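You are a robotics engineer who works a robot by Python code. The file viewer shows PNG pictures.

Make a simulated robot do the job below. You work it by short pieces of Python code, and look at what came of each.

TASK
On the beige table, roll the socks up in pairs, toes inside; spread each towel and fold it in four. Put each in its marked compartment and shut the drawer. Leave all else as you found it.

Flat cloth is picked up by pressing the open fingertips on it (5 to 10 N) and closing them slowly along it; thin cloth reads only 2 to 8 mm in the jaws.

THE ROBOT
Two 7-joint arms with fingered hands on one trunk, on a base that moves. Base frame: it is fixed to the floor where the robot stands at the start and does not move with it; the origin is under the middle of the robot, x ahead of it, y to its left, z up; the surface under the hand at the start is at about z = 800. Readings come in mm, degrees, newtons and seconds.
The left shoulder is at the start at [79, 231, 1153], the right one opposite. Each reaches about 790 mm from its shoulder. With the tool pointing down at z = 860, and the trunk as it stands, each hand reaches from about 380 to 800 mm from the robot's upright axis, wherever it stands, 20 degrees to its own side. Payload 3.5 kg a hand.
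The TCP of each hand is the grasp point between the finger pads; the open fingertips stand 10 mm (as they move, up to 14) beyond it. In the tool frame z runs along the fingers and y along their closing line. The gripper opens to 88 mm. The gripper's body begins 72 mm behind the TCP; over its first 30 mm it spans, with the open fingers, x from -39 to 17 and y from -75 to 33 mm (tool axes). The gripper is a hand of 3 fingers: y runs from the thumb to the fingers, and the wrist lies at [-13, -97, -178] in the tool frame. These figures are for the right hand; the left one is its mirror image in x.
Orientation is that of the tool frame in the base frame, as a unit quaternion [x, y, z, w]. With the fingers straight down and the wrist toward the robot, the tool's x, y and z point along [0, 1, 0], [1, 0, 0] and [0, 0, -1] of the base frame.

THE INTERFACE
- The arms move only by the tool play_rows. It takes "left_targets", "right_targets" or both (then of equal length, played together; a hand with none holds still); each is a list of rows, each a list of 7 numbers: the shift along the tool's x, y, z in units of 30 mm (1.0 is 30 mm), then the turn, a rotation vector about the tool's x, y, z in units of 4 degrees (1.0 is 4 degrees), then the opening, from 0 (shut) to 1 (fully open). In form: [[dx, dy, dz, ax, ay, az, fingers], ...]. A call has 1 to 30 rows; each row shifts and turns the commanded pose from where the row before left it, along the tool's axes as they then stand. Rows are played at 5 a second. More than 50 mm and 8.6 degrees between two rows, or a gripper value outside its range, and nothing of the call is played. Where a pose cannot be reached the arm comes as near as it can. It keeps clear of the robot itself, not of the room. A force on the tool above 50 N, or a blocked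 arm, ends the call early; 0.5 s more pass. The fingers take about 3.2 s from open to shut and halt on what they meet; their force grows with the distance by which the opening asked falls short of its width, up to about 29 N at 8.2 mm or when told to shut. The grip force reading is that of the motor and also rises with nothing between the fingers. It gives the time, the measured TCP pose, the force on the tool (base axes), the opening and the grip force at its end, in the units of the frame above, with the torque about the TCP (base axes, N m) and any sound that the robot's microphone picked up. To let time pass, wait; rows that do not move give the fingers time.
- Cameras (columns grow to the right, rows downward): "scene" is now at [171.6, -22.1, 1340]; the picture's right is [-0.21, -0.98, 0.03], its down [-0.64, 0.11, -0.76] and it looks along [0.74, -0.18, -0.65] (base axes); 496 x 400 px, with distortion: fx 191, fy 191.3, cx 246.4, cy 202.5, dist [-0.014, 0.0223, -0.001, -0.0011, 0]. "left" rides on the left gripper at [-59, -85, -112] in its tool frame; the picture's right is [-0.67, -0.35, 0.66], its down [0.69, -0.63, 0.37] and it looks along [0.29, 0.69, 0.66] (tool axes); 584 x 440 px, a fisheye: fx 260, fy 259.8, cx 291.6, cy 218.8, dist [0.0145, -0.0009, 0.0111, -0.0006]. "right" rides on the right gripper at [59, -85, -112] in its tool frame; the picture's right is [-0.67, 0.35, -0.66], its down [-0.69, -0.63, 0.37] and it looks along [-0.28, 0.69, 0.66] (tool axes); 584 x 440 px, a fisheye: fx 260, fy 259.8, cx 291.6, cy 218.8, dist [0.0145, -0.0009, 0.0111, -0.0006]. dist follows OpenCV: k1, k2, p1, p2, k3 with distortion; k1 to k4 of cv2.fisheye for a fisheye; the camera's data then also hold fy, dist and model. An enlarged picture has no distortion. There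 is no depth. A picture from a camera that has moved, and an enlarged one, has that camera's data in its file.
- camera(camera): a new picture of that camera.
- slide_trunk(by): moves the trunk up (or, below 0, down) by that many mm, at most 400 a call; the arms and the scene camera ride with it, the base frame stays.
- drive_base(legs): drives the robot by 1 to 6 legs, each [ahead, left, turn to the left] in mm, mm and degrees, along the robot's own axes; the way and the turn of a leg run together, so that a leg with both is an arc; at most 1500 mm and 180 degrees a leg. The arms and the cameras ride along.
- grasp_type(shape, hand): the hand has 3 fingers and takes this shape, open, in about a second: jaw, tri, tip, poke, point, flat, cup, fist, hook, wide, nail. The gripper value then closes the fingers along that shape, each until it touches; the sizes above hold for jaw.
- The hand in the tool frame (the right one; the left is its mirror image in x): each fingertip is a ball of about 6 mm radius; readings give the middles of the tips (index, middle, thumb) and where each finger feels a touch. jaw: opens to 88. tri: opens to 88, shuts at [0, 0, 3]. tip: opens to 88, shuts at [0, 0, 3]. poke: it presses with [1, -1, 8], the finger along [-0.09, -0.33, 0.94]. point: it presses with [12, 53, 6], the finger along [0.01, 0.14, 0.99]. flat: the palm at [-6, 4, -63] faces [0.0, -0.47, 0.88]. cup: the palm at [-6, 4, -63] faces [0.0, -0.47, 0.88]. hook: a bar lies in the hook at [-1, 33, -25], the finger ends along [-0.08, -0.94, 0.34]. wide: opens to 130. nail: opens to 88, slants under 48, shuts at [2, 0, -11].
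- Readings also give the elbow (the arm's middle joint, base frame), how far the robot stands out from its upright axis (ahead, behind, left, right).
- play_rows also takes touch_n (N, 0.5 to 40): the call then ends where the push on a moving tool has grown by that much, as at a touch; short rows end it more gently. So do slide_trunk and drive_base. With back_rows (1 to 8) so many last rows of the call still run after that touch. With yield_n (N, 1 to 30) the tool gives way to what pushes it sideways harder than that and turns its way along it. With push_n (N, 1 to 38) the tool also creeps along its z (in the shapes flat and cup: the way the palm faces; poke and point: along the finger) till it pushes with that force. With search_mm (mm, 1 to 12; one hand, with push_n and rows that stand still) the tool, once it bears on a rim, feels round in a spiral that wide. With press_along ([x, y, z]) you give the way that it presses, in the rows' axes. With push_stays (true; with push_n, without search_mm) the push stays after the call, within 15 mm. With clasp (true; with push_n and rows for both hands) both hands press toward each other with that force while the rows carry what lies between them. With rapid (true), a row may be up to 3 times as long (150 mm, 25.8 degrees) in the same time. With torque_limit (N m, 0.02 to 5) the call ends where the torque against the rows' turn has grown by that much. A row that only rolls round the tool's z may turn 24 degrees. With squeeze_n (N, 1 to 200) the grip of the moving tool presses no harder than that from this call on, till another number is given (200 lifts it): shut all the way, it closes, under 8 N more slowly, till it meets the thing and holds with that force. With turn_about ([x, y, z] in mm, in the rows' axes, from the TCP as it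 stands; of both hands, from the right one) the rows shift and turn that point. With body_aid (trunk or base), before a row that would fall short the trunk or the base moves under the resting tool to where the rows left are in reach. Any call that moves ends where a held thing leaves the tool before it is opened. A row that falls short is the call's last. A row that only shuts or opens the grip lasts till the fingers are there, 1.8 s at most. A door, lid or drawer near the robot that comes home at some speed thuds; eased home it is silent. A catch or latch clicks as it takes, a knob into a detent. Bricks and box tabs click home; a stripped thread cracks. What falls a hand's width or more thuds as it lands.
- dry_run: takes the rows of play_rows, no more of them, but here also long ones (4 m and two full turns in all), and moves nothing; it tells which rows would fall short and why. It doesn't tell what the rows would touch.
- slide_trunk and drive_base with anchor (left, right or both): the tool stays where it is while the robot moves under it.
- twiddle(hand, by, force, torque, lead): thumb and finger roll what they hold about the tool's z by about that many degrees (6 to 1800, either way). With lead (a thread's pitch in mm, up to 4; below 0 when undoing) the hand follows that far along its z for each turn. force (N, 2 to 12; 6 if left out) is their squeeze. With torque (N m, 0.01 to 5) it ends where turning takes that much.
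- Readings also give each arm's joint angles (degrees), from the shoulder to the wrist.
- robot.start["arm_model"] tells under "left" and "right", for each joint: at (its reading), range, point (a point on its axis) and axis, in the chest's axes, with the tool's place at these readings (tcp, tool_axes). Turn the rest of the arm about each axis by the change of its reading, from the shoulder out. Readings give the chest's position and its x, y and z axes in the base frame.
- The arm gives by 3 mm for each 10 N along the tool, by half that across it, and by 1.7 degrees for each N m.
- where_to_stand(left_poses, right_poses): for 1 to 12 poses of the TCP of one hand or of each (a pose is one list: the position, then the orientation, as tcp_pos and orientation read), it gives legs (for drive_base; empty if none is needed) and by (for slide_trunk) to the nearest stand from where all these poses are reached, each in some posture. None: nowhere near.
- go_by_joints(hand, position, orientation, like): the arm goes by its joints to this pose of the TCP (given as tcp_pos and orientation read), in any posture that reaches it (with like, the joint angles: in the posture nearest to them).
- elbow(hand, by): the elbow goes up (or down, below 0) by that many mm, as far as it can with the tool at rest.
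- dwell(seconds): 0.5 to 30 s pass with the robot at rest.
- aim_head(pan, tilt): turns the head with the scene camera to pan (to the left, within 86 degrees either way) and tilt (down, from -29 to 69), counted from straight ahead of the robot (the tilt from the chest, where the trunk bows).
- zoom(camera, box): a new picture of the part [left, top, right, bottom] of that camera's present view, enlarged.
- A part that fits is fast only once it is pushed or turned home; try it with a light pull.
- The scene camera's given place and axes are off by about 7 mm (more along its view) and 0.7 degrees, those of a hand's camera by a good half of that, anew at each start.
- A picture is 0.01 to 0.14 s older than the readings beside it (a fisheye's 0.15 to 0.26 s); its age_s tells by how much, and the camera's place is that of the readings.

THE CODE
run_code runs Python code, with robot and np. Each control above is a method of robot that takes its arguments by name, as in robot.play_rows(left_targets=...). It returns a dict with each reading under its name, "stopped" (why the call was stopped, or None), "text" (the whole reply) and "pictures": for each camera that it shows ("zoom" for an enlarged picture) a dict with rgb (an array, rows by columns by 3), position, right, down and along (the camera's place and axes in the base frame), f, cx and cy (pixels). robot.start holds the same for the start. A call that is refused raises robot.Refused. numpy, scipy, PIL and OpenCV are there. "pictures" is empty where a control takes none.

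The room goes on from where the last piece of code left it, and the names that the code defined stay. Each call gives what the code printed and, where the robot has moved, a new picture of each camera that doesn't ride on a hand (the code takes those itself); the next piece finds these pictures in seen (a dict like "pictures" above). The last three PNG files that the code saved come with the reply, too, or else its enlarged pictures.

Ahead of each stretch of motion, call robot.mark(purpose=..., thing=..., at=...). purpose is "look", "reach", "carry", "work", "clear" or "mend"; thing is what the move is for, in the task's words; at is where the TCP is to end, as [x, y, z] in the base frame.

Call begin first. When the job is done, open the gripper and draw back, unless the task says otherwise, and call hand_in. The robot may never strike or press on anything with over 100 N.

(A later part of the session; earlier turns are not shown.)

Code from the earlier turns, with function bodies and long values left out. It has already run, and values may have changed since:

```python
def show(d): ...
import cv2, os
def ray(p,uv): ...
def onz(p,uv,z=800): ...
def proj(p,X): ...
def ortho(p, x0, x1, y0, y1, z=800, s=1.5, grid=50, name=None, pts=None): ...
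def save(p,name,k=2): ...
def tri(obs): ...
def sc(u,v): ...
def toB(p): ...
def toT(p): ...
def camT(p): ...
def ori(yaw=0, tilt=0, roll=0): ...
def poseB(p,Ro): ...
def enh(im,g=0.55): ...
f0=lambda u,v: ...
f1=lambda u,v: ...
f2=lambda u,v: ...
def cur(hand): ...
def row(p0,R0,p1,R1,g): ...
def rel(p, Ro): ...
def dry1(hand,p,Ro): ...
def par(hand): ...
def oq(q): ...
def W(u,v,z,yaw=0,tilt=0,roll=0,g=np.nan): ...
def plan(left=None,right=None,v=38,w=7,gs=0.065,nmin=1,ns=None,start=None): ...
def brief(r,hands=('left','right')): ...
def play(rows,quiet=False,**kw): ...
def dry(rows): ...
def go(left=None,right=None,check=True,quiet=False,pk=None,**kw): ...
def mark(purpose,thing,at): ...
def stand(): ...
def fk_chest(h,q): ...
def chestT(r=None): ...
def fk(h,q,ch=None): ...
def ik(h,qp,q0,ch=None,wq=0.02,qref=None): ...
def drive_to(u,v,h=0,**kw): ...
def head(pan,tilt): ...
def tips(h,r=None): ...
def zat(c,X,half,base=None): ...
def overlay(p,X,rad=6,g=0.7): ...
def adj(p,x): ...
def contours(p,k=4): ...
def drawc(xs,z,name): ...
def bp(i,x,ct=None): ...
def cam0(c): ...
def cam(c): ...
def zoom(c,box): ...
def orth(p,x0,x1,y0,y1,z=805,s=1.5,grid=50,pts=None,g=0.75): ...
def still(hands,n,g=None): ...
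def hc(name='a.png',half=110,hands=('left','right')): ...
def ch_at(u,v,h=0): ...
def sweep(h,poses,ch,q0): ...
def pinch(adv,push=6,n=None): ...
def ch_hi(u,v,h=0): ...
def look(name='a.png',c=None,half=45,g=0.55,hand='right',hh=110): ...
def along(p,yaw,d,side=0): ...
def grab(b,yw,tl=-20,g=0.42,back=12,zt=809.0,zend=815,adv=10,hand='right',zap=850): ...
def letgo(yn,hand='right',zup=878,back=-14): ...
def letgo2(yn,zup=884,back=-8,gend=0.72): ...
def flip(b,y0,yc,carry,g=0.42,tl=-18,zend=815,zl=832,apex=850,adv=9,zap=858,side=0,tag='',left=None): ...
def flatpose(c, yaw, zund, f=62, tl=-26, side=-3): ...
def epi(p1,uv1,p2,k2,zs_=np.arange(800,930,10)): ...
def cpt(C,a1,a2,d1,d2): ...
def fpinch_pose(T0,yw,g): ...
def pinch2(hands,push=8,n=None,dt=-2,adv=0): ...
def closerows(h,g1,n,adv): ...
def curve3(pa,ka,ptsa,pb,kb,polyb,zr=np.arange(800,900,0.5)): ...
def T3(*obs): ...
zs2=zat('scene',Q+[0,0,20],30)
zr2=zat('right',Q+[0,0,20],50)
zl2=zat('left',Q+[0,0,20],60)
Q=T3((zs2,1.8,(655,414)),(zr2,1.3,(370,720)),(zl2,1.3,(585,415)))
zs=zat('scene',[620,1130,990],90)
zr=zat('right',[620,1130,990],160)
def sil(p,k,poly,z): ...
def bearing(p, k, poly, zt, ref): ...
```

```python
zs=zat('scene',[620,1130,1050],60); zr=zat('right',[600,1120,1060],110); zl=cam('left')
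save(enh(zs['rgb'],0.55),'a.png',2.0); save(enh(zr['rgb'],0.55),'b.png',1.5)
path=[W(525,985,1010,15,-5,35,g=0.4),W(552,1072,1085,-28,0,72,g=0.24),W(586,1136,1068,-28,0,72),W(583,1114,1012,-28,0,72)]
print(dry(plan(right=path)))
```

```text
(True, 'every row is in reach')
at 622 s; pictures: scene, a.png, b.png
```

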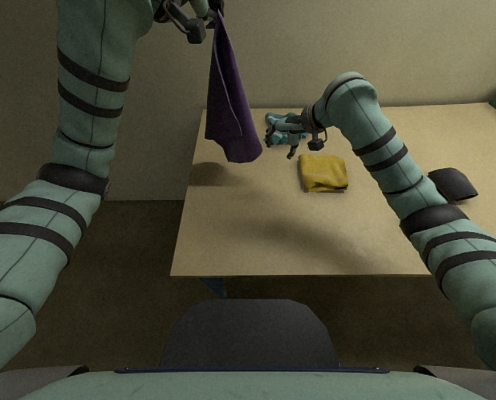

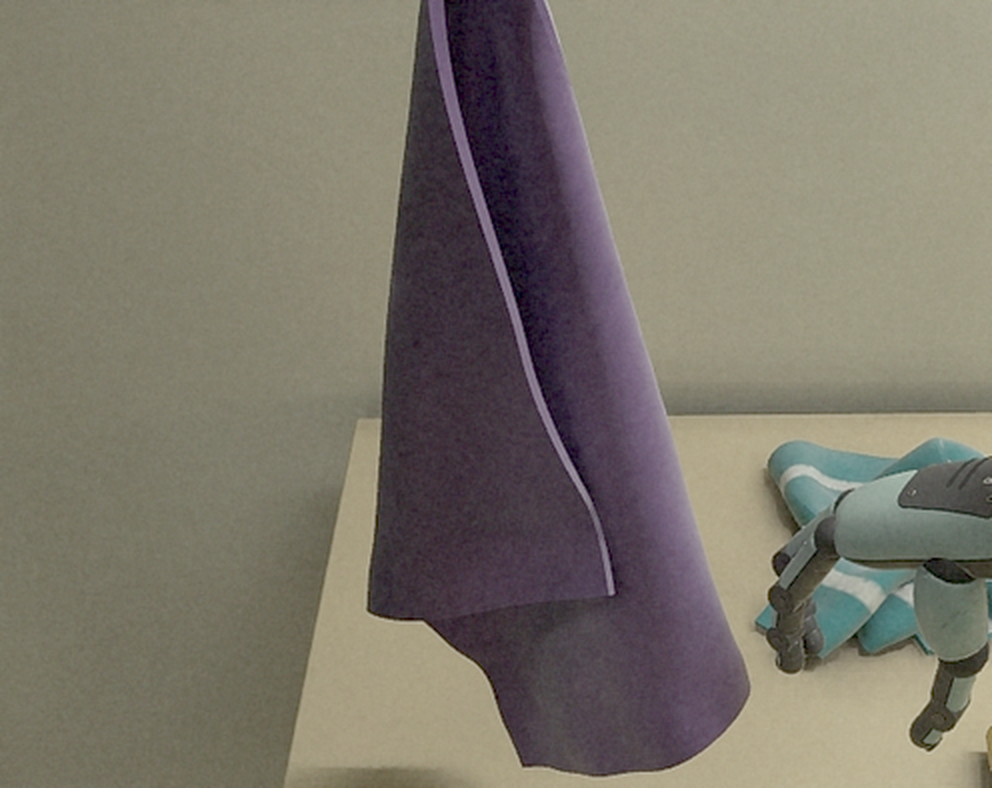

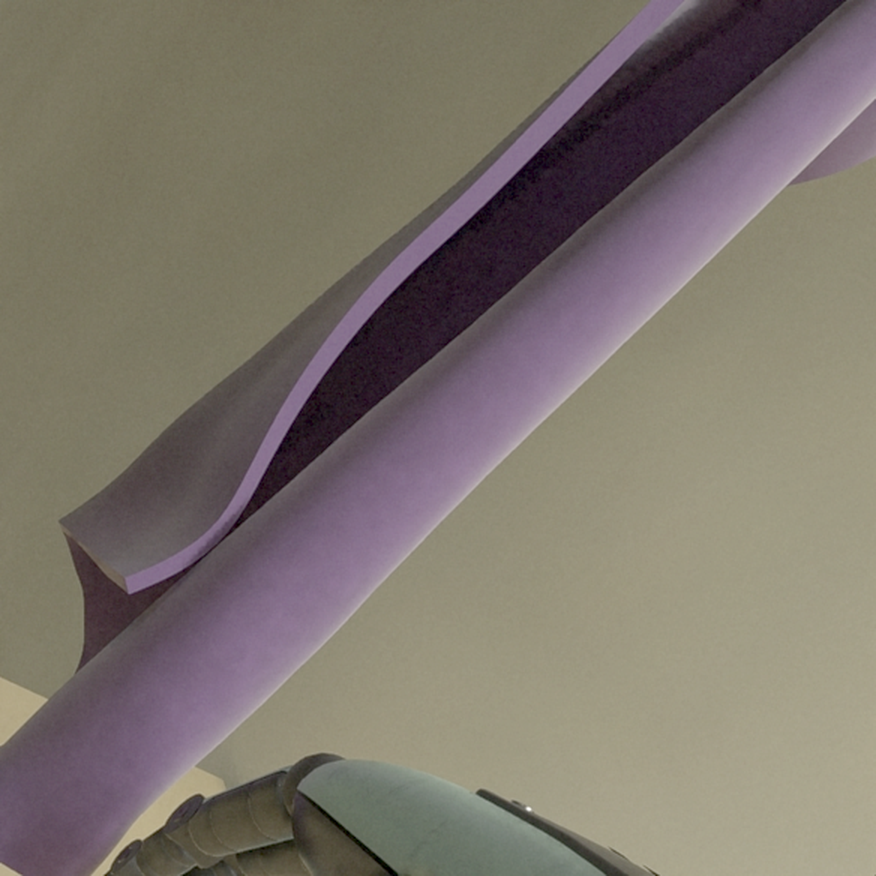

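```python
E3=curve3(zs,2.0,[(611,595),(603,545),(588,500),(550,425),(525,360),(505,280),(478,200),(455,120)],zr,1.5,[(128,585),(190,555),(235,510),(285,415),(330,350),(400,268),(480,195),(570,100),(665,0)],np.arange(960,1180,0.5))
mark('reach','purple towel',[583,1114,1012])
r=go(right=path[:2],v=30,w=7.5)
zs=zat('scene',[600,1110,1060],50); zr=zat('right',[585,1115,1060],110)
save(enh(zs['rgb'],0.55),'a.png',2.0); save(enh(zr['rgb'],0.55),'b.png',1.5); print(tips('right'))
```

```text
(611, 595) [ 578.1 1090.6  994. ] 7.8
(603, 545) [ 588.5 1093.4 1009. ] 0.7
(588, 500) [ 593.5 1098.5 1025. ] 1.0
(550, 425) [ 589.6 1110.5 1057.5] 0.7
(525, 360) [ 592.8 1117.6 1079. ] 1.0
(505, 280) [ 598.2 1122.4 1102.5] 1.7
(478, 200) [ 602.6 1128.9 1124.5] 1.0
(455, 120) [ 615.  1134.8 1141.5] 37.4
t=625.6 stop=None
 right [ 551.7 1072.5 1084.6  -27.9    0.    71.9] F=[ 2.1 -2.2 -0.4] w=19.8 gf=0.0 el=[291. 811. 905.]
  | right joints allow a turn about the tool's z of: [40.0, -330.0]
[[ 565.9 1069.3 1088.6]
 [ 565.8 1064.9 1074.9]
 [ 539.6 1080.6 1084.5]]
at 626 s; pictures: scene, a.png, b.png
```

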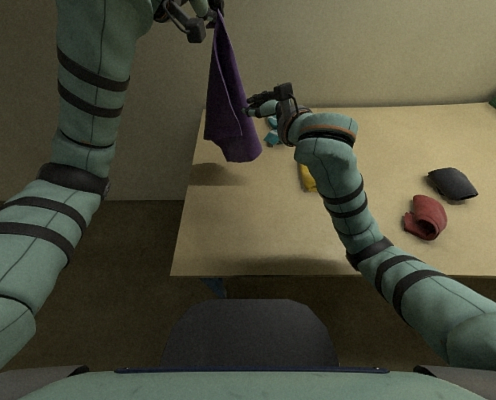

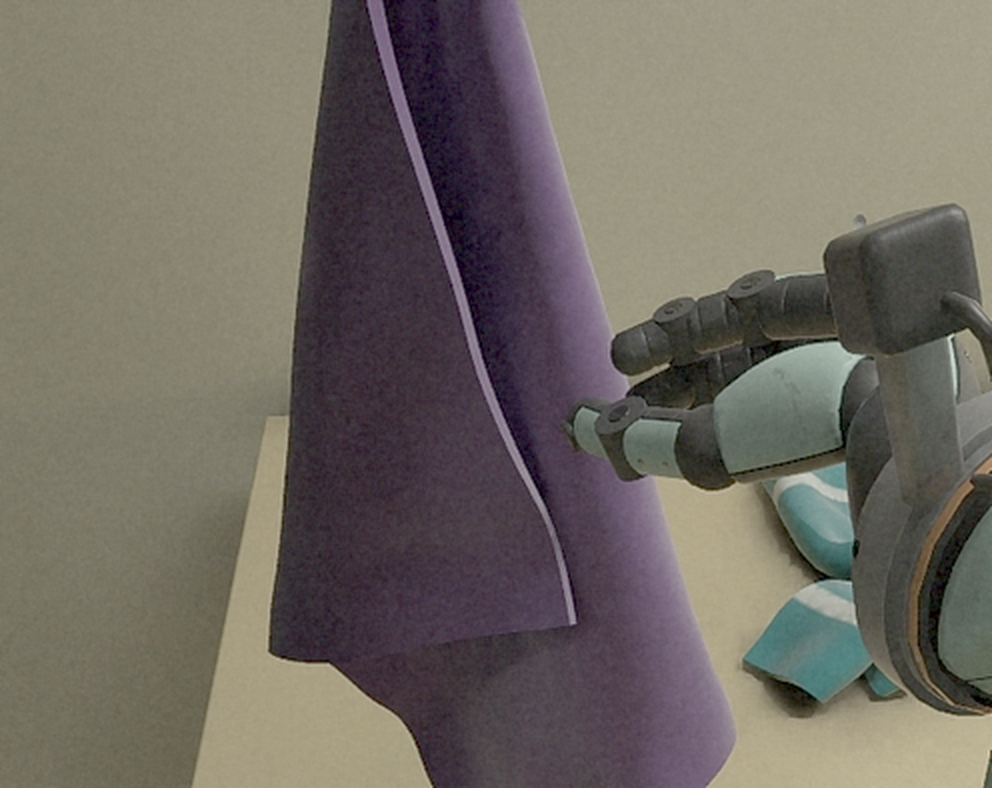

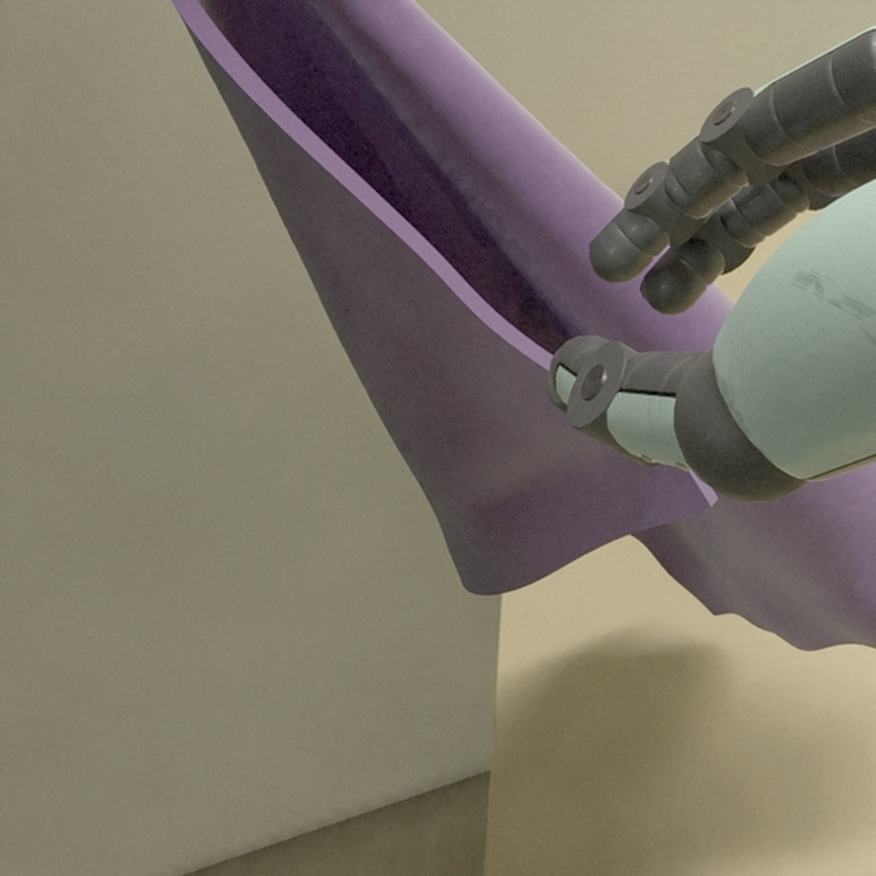

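```python
r=go(right=[W(587,1118,1070,-28,0,72),W(590,1136,1066,-26,0,72),W(589,1128,1040,-26,0,72),W(585,1116,1012,-26,0,72)],v=[16,9,9,9])
zs=zat('scene',[590,1110,1020],40); zr=zat('right',[585,1115,1012],100)
save(enh(zs['rgb'],0.55),'a.png',1.6); save(enh(zr['rgb'],0.55),'b.png',1.3); print(tips('right'))
```

```text
t=628.7 stop=None
 right [ 585.  1116.1 1012.9  -26.1   -0.    71.9] F=[ 3.  -1.2  0.9] w=21.6 gf=0.0 el=[284. 805. 900.]
  | right joints allow a turn about the tool's z of: [50.0, -320.0]
[[ 603.  1112.5 1016.6]
 [ 599.3 1108.9 1003.2]
 [ 570.5 1125.1 1011.8]]
at 629 s; pictures: scene, a.png, b.png
```

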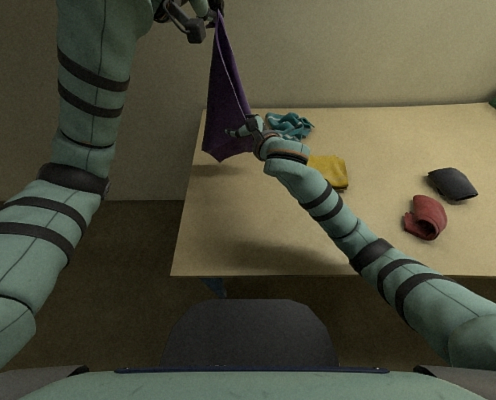

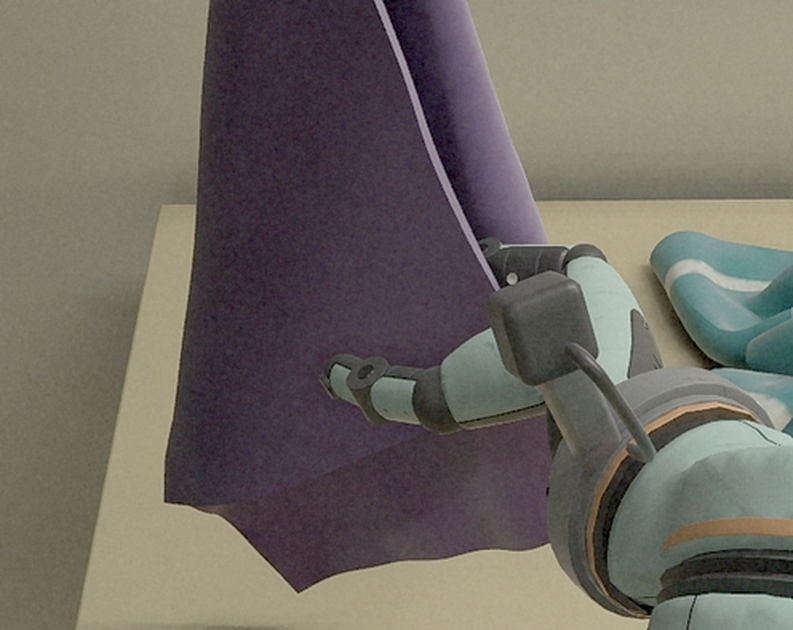

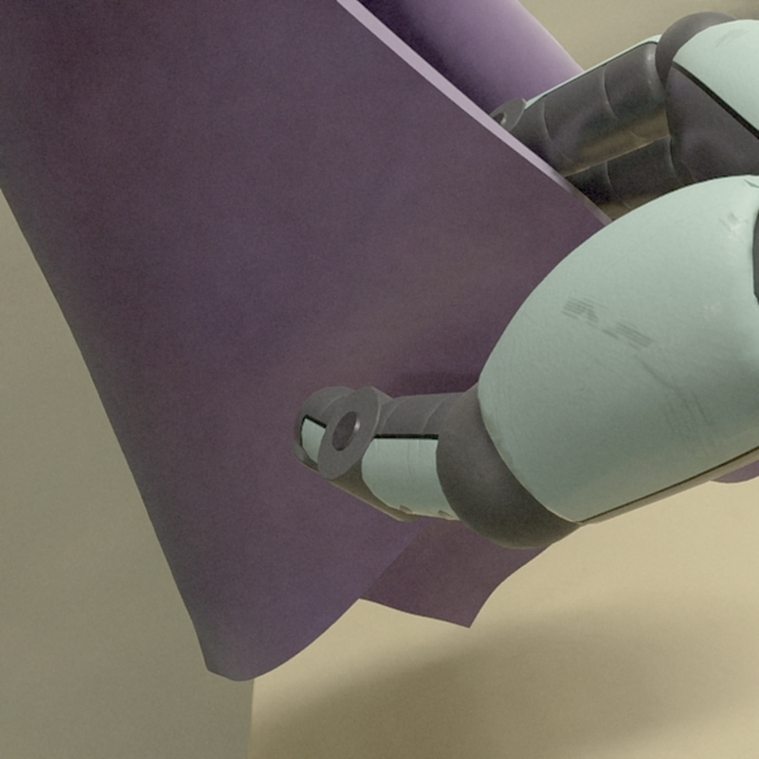

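```python
r=go(right=[W(581,1102,1015,-26,0,72,g=0.2),W(581,1101,1015,-26,0,72,g=0.0),W(581,1101,1015,-26,0,72,g=0.0)],v=7,gs=0.05,ns=[0,0,2])
zs=zat('scene',[590,1110,1020],40); zr=zat('right',[582,1100,1012],100)
save(enh(zs['rgb'],0.55),'a.png',1.6); save(enh(zr['rgb'],0.55),'b.png',1.3); print(tips('right'))
```

```text
t=635.0 stop=None
 right [ 581.2 1100.6 1014.3  -26.1   -0.    71.9] F=[ 2.5 -1.7  1.1] w=2.2 gf=29.1 el=[280. 793. 898.]
  | left_mean force: [-0.07, 1.18, 2.03]
  | right_mean force: [2.34, -2.04, 1.06]
  | right joints allow a turn about the tool's z of: [60.0, -320.0]
[[ 588.3 1102.  1018.2]
 [ 580.5 1097.1 1004.6]
 [ 578.9 1101.8 1014.8]]
at 636 s; pictures: scene, a.png, b.png
```

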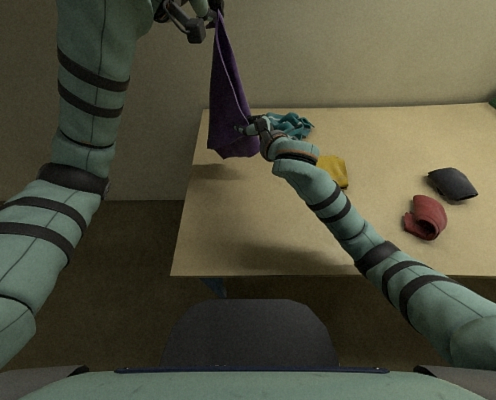

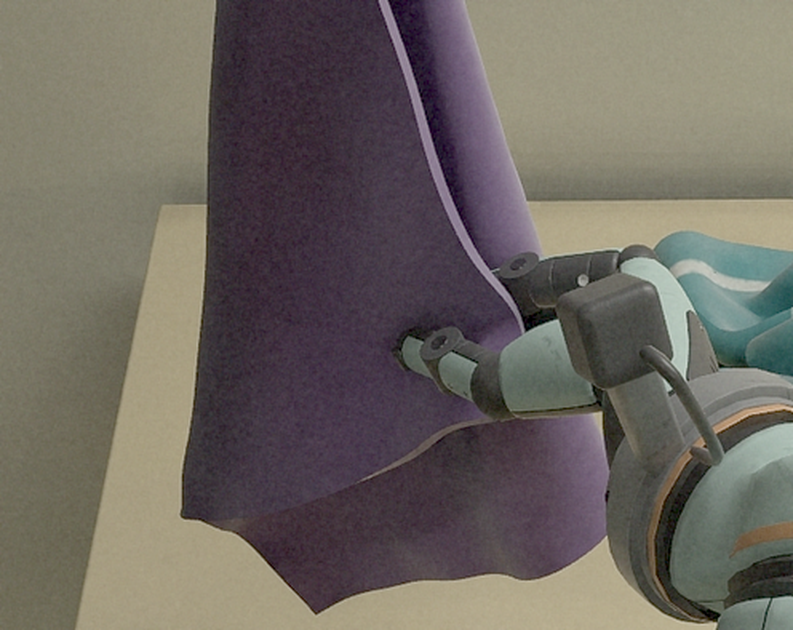

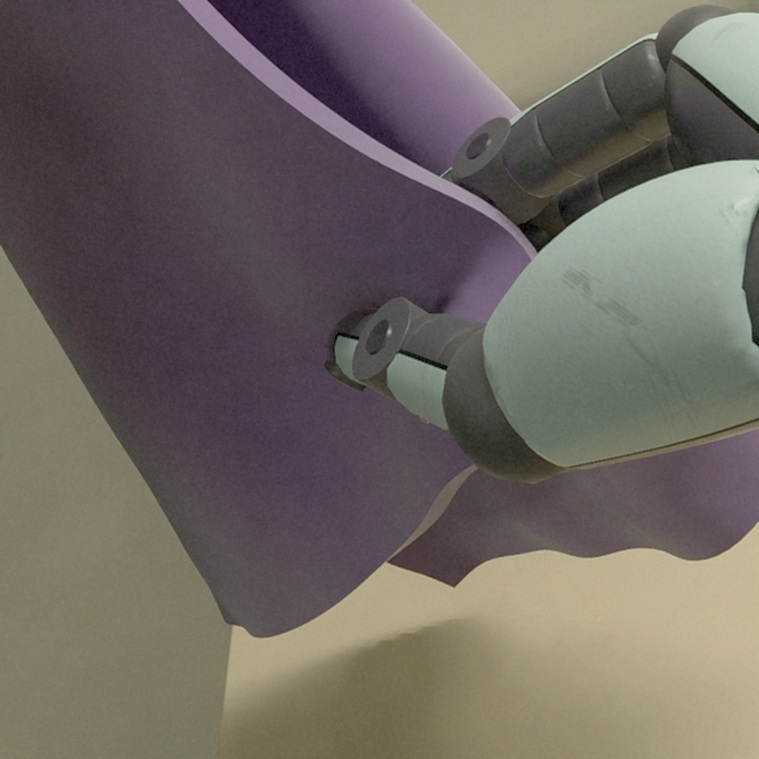

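```python
mark('work','purple towel',[700,997,1085])
L=[W(660,1160,1168,-25,-40),W(690,1185,1125,-25,-35),W(700,1190,1100,-25,-32)]
Rr=[W(630,1040,1025,-12,-10,48),W(680,1005,1065,4,-24,18),W(700,997,1085,12,-32,0)]
r=go(left=L,right=Rr,v=28)
z1=zat('scene',[700,1100,960],75); save(enh(z1['rgb'],.6),'b.png',2)
pl=cam('left');pr=cam('right')
save(np.hstack([enh(pl['rgb'],.6),enh(pr['rgb'],.6)]),'a.png',1.3)
```

```text
t=638.7 stop=None
 left [ 700.1 1190.5 1100.3  -25.2  -32.1    0.2] F=[-2.6  1.3  3. ] w=0.7 gf=29.0 el=[ 362. 1412. 1023.]
 right [ 699.9  997.5 1085.6   12.1  -32.1    0.3] F=[ 1.2 -1.  -0.8] w=0.0 gf=29.5 el=[ 373.  732. 1075.]
  | left joints allow a turn about the tool's z of: [100.0, -130.0]
  | right joints allow a turn about the tool's z of: [110.0, -120.0]
at 640 s; pictures: scene, b.png, a.png
```

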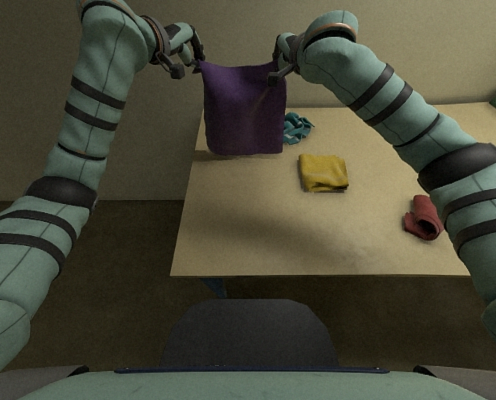

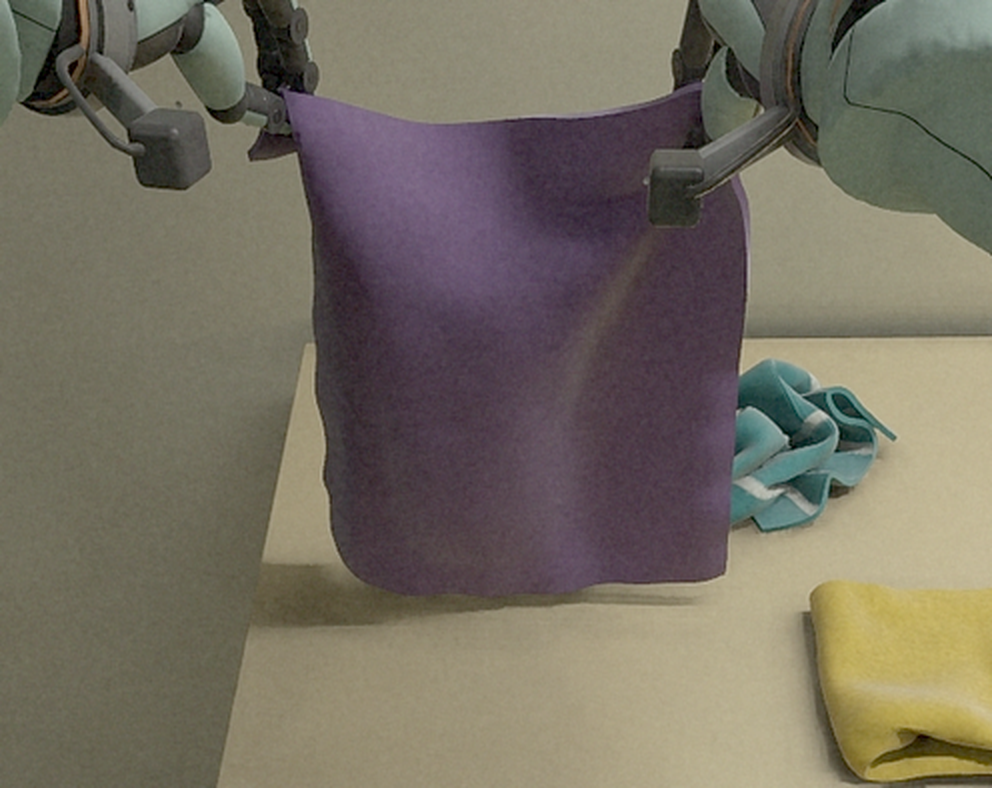

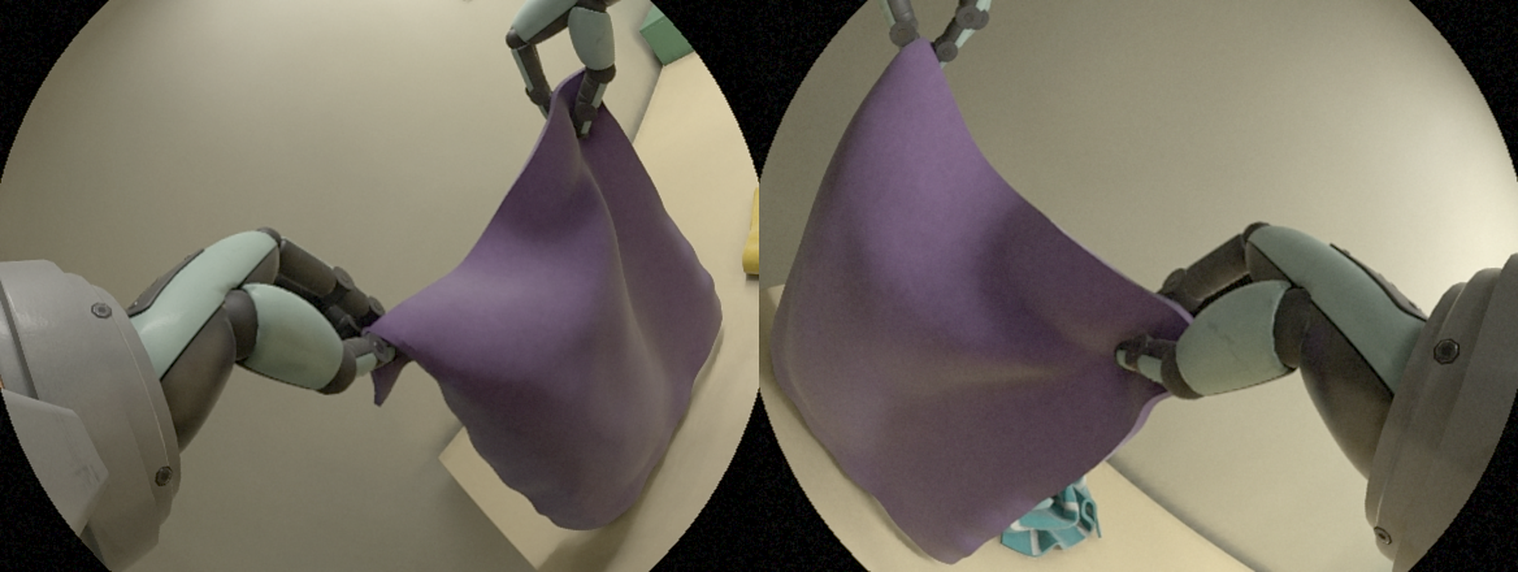

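```python
mark('work','purple towel',[425,955,824])
L=[W(705,1165,1098,-25,-32),W(680,1160,1068,-25,-32),W(625,1160,1035,-26,-30),W(530,1160,940,-30,-22),W(440,1160,850,-36,-14),W(405,1160,826,-40,-10)]
Rr=[W(715,962,1082,12,-32),W(695,955,1052,12,-32),W(640,955,1018,12,-30),W(545,955,925,14,-22),W(458,955,842,16,-16),W(425,955,824,16,-14)]
r=go(left=L,right=Rr,v=[20,20,24,26,24,14])
z1=zat('scene',[530,1090,805],70); save(enh(z1['rgb'],.6),'b.png',2); hc('a.png',130)
```

```text
t=644.6 stop=None
 left [ 403.6 1159.2  826.8  -39.8  -10.    -0.3] F=[0.8 1.2 2.8] w=0.7 gf=29.3 el=[ 168. 1475.  883.]
 right [424.7 953.7 823.3  16.1 -14.1  -0.3] F=[ 1.4 -0.6  0.2] w=0.0 gf=29.1 el=[206. 633. 939.]
  | left joints allow a turn about the tool's z of: [280.0, -70.0]
  | right joints allow a turn about the tool's z of: [80.0, -70.0]
at 645 s; pictures: scene, b.png, a.png
```

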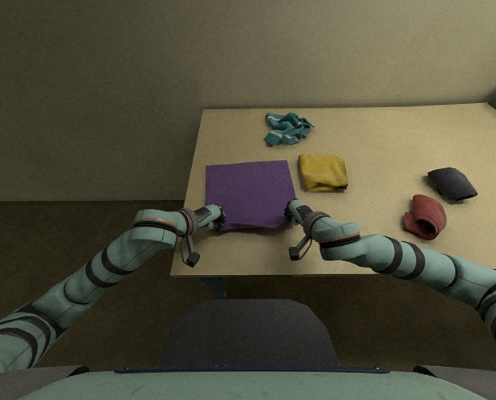

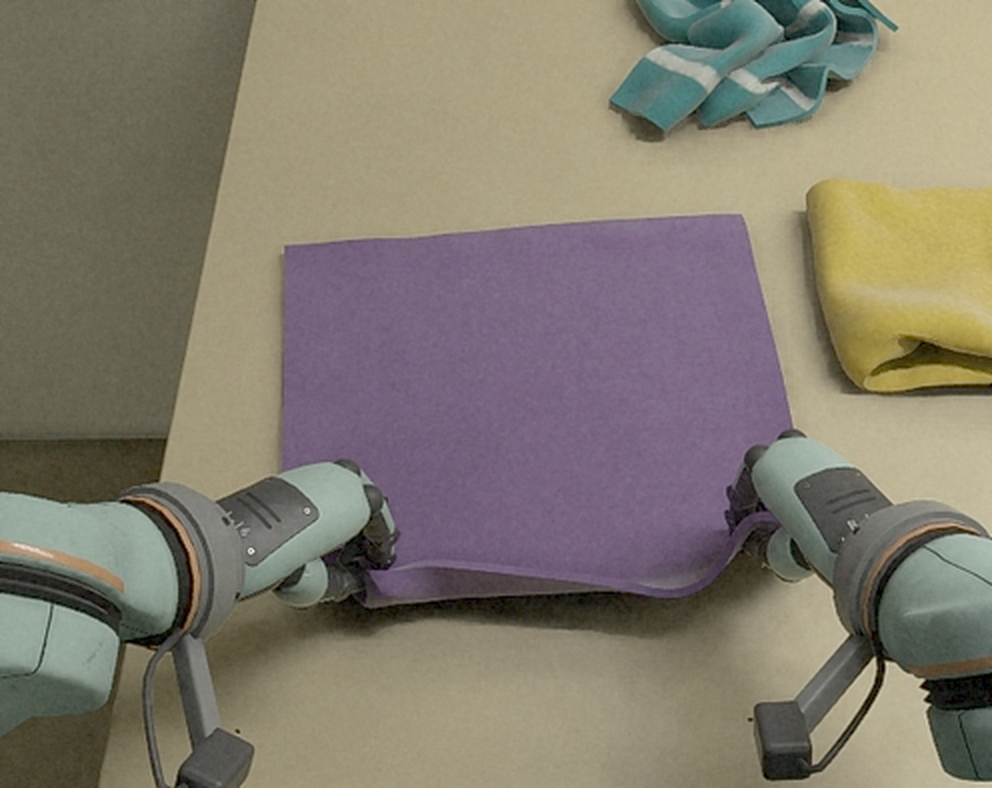

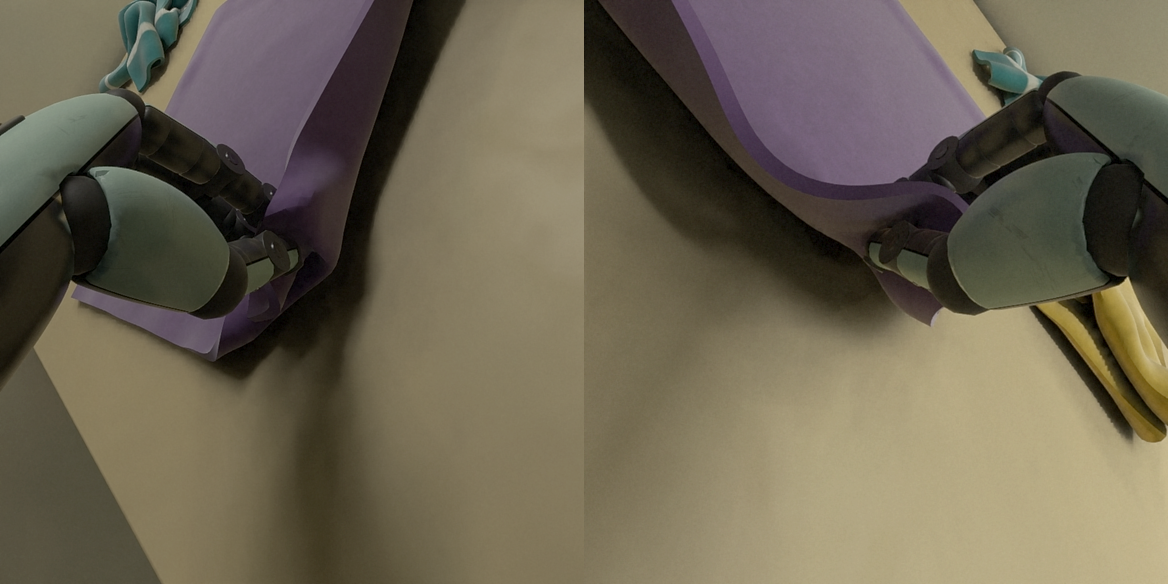

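```python
mark('clear','purple towel',[385,1195,870])
p0=par('left')
r=go(left=[W(*along(p0,-40,-12),824,-40,-8,g=0.4),W(*along(p0,-40,-36),828,-44,-6,g=0.6),W(*along(p0,-45,-46),862,-50,-4,g=0.6)],v=12,gs=0.1)
z1=zat('scene',[520,1100,805],65); z2=zat('left',[420,1170,810],140); z3=zat('right',[420,1170,810],80)
save(enh(z1['rgb'],.6),'a.png',2.2); save(np.hstack([enh(z2['rgb'],.6),enh(z3['rgb'],.6)]),'b.png',1.3); print(tips('left'))
```

```text
t=646.9 stop=None
 left [ 370.8 1191.6  862.7  -50.    -3.9    0.2] F=[-0.4  1.2  0.5] w=52.8 gf=0.1 el=[ 188. 1521.  929.]
  | left joints allow a turn about the tool's z of: [290.0, 0.0]
[[ 387.6 1163.4  860.3]
 [ 398.6 1173.6  862.5]
 [ 349.  1216.7  857.1]]
at 647 s; pictures: scene, a.png, b.png
```

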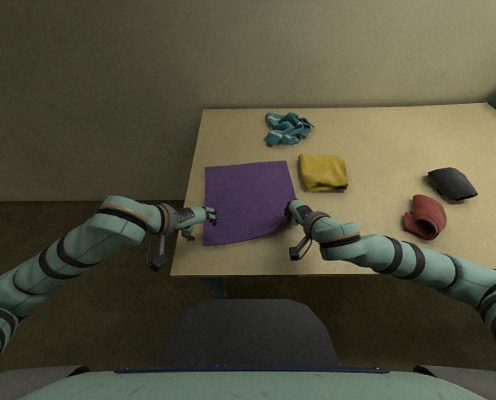

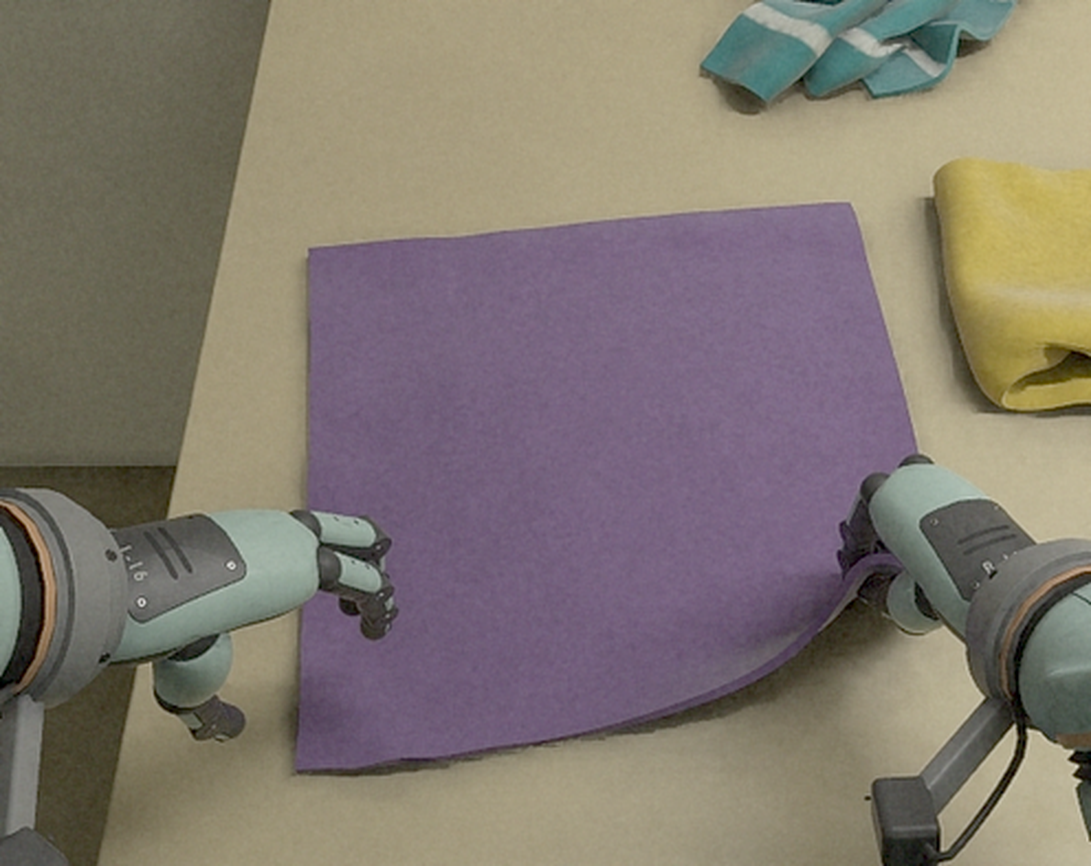

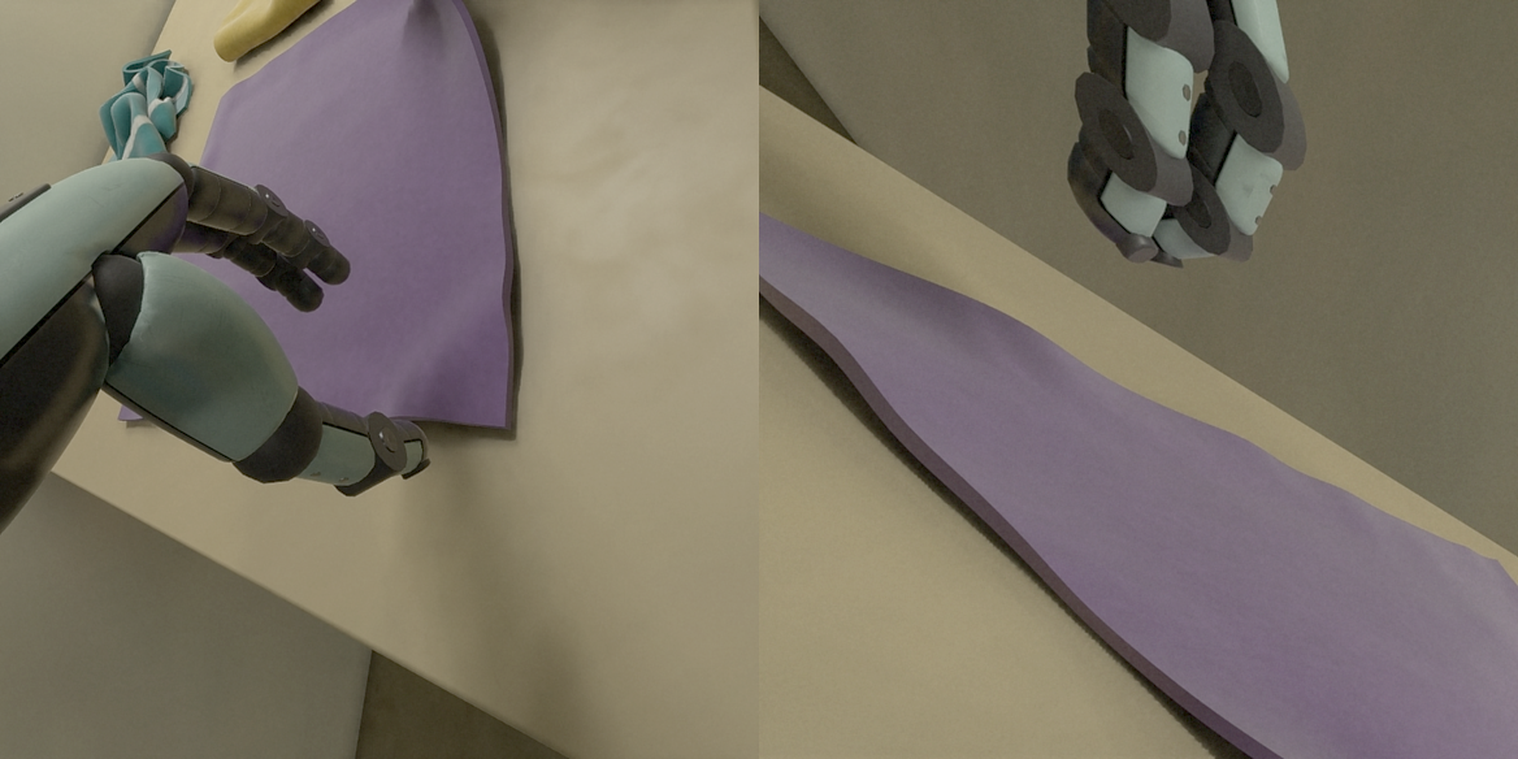

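```python
A=T3((z1,2.2,(298,771)),(z2,1.3,(507,428))); C=onz(z1,(309/2.2,248/2.2),804)[0]; Dd=onz(z1,(851/2.2,203/2.2),804)[0]; print(C,Dd)
for uv in [(400,765),(600,728),(915,450),(305,480)]: print(onz(z1,np.array(uv)/2.2,804))
ang=np.degrees(np.arctan2(*(C-A)[[1,0]])); print(ang,np.linalg.norm(C-A),np.linalg.norm(C-Dd))
for yw in (5,-5,-15):
    E=along(A,ang-90,20); T0=along(E,yw,-8); c=fpinch_pose(T0,yw,0.58)
    print(yw,c,dry(plan(left=[W(*(c+[10,5]),850,-25,-4,g=0.58),W(*c,828,yw,-4),W(*c,812,yw,-4),W(*along(c,yw,15),812,yw,-4),W(420,1180,870,yw,0)],v=20)))
```

```text
[ 352.1 1202.7  803.8] [0.5 0.5]
[ 646.1 1230.1  804. ] [675.8 932.3 804. ]
[[ 353.8 1159.8  804. ]]
[[ 369.4 1075.6  804. ]]
[[510.4 920.8 804. ]]
[[ 496.4 1215.6  804. ]]
5.332290529102525 295.20785998836635 299.3497275014565
5 [ 377.4 1184.8] (True, 'every row is in reach')
-5 [ 377.4 1180.7] (True, 'every row is in reach')
-15 [ 376.7 1176.7] (True, 'every row is in reach')
at 647 s; pictures: scene
```

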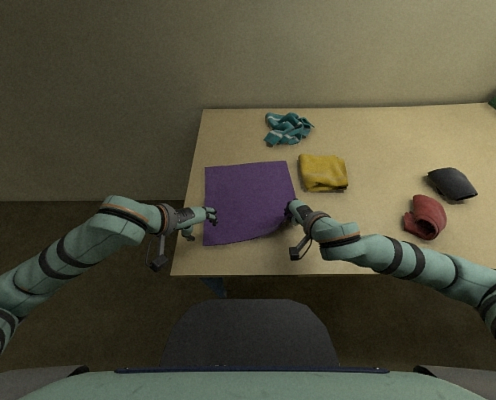

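```python
yw=3; g0=0.6; E=along(A,ang-90,20); T0=along(E,yw,-8); c=fpinch_pose(T0,yw,g0)
mark('reach','purple towel',[*along(c,yw,15),812])
r=go(left=[W(*(c+[6,4]),848,-22,-4,g=g0),W(*c,826,yw,-4),W(*c,811.7,yw,-4)],v=[20,16,10],w=7.5)
r=play(still(['left'],4),push_n=8); print(tips('left'))
r=play({'left':closerows('left',0.0,14,+16)+[[0,0,0,0,0,0,0.]]*2},push_n=8); print(tips('left'))
look('a.png',half=36,hand='left',hh=110,g=0.6)
```

```text
t=649.6 stop=None
 left [ 378.4 1184.   812.     3.1   -3.8    0.2] F=[-0.1 -0.1  6.2] w=53.0 gf=0.1 el=[ 146. 1411.  846.]
  | left_touch: [-, -, [-2.7, -37.4, 9.3]]
  | left joints allow a turn about the tool's z of: [330.0, -40.0]
t=650.5 stop=None
 left [ 378.2 1183.7  811.8    3.1   -3.7    0.1] F=[-0.1  0.7  7.2] w=53.2 gf=0.1 el=[ 146. 1411.  845.]
  | left_mean force: [-0.01, 0.4, 6.99]
  | left_touch: [-, -, [-2.9, -37.1, 9.7]]
  | right_mean force: [1.1, -0.47, 0.58]
  | left joints allow a turn about the tool's z of: [330.0, -40.0]
[[ 410.8 1180.2  809.3]
 [ 409.3 1195.2  811.5]
 [ 345.6 1181.7  808.2]]
t=654.1 stop=None
 left [ 394.  1184.8  811.     3.1   -4.     0.2] F=[-1.6  2.9  7. ] w=6.6 gf=29.1 el=[ 157. 1412.  848.]
  | left_mean force: [-1.23, 3.39, 8.66]
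  | right_mean force: [1.33, -1.02, 0.89]
  | left joints allow a turn about the tool's z of: [330.0, -40.0]
[[ 403.8 1179.7  809.2]
 [ 400.9 1194.5  809.7]
 [ 389.6 1183.7  810.5]]
at 654 s; pictures: scene, a.png
```

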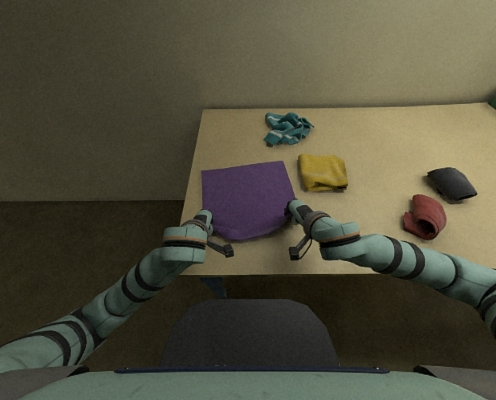

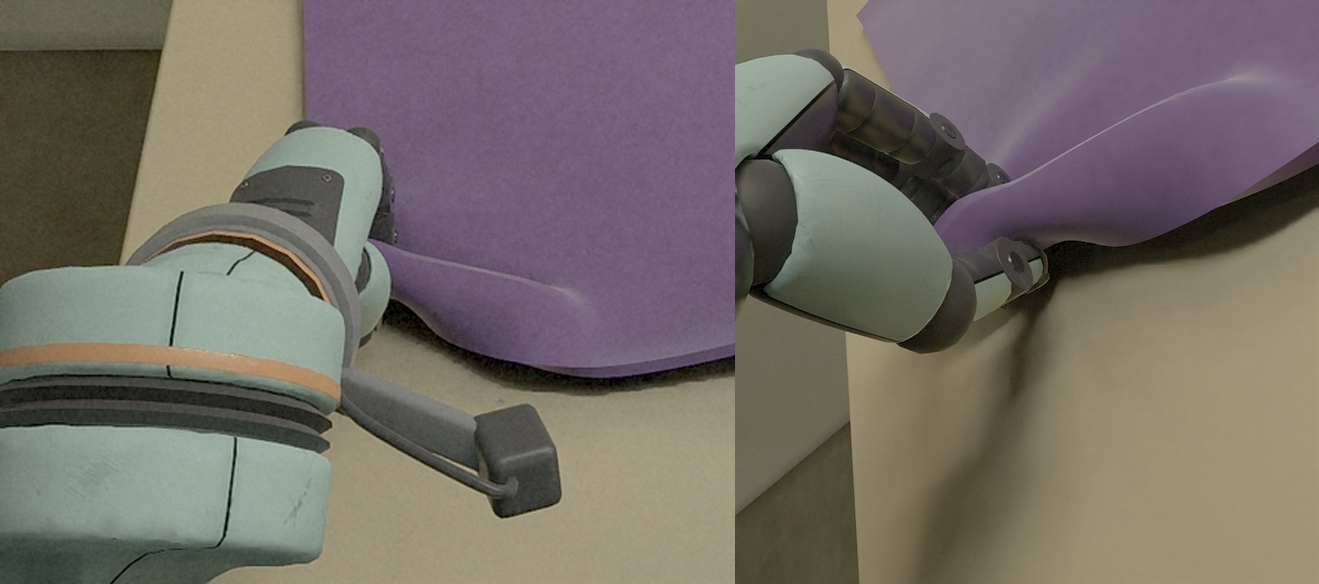

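```python
def mask_purple(rgb):
    r_,g_,b_=[rgb[...,i].astype(int) for i in range(3)]; return (b_>g_+8)
def far_corners(pic,mask,z=804):
    m=mask(pic['rgb']).astype(np.uint8); n,lab,st,_=cv2.connectedComponentsWithStats(m); k=1+st[1:,4].argmax()
    cs,_=cv2.findContours((lab==k).astype(np.uint8),cv2.RETR_EXTERNAL,cv2.CHAIN_APPROX_NONE); P=onz(pic,max(cs,key=len)[:,0,:].astype(float),z)[:,:2]
    return P[(P[:,0]+P[:,1]).argmax()],P[(P[:,0]-P[:,1]).argmax()],P
z1=zat('scene',[540,1080,805],65); C,Dd,P=far_corners(z1,mask_purple); print(C,Dd)
ex=(C-Dd)/np.linalg.norm(C-Dd); en=np.array([ex[1],-ex[0]]); an=np.degrees(np.arctan2(en[1],en[0])); print(an)
eL=C-20*ex-60*en; eR=Dd+38*ex-44*en; print(eL,eR,np.linalg.norm(eL-eR))
sL,sR=par('left')[:2],par('right')[:2]
def mix(a,b,t): return a+(b-a)*t
L=[W(*mix(sL,eL,.12),862,3,0),W(*mix(sL,eL,.5),905,4,8),W(*mix(sL,eL,.86),880,5,14),W(*eL,836,5,16)]
Rr=[W(*mix(sR,eR,.12),875,14,-6),W(*mix(sR,eR,.5),920,8,6),W(*mix(sR,eR,.86),888,2,14),W(*eR,834,-2,16)]
print(dry(plan(left=L+[W(*along(eL,5,56),840,5,10)],right=Rr+[W(*along(eR,5,50),840,0,10)])))
```

```text
[ 629. 1240.] [673.6 944.9]
8.592714606350382
[ 572.6 1211.2] [624.4 975.9] 240.98597813056824
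(True, 'every row is in reach')
at 654 s; pictures: scene, 1653_zoom.png
```

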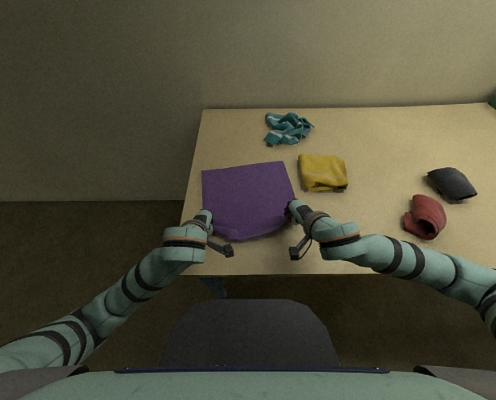

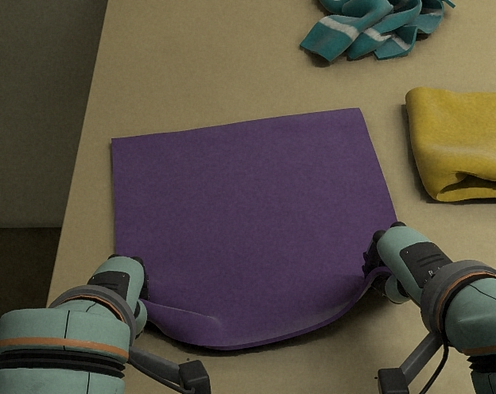

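```python
eL=C-22*ex-60*en; eR=Dd+40*ex-44*en
L=[W(*mix(sL,eL,.12),862,4,0),W(*mix(sL,eL,.5),905,6,8),W(*mix(sL,eL,.86),880,8,16),W(*eL,838,9,20)]
Rr=[W(*mix(sR,eR,.12),875,14,-6),W(*mix(sR,eR,.5),920,10,6),W(*mix(sR,eR,.86),888,6,16),W(*eR,836,4,20)]
mark('work','purple towel',[*eR,836])
r=go(left=L,right=Rr,v=20)
z1=zat('scene',[570,1090,805],62); save(enh(z1['rgb'],.6),'b.png',2); save(orth(z1,430,740,890,1290,z=806,s=2.2,g=0.6),'a.png',1)
z2=zat('left',[600,1130,815],150); z3=zat('right',[600,1050,815],150); save(np.hstack([enh(z2['rgb'],.6),enh(z3['rgb'],.6)]),'c.png',1.3)
```

```text
t=657.6 stop=None
 left [ 573.2 1209.   835.8    8.9   20.    -0.3] F=[1.5 1.9 1. ] w=1.1 gf=29.2 el=[ 310. 1346.  920.]
 right [625.  977.7 835.5   4.   20.   -0.1] F=[ 0.8 -0.7  1.7] w=0.0 gf=29.1 el=[ 366.  786. 1011.]
  | left joints allow a turn about the tool's z of: [110.0, -90.0]
  | right joints allow a turn about the tool's z of: [60.0, -70.0]
at 658 s; pictures: scene, b.png, a.png, c.png
```

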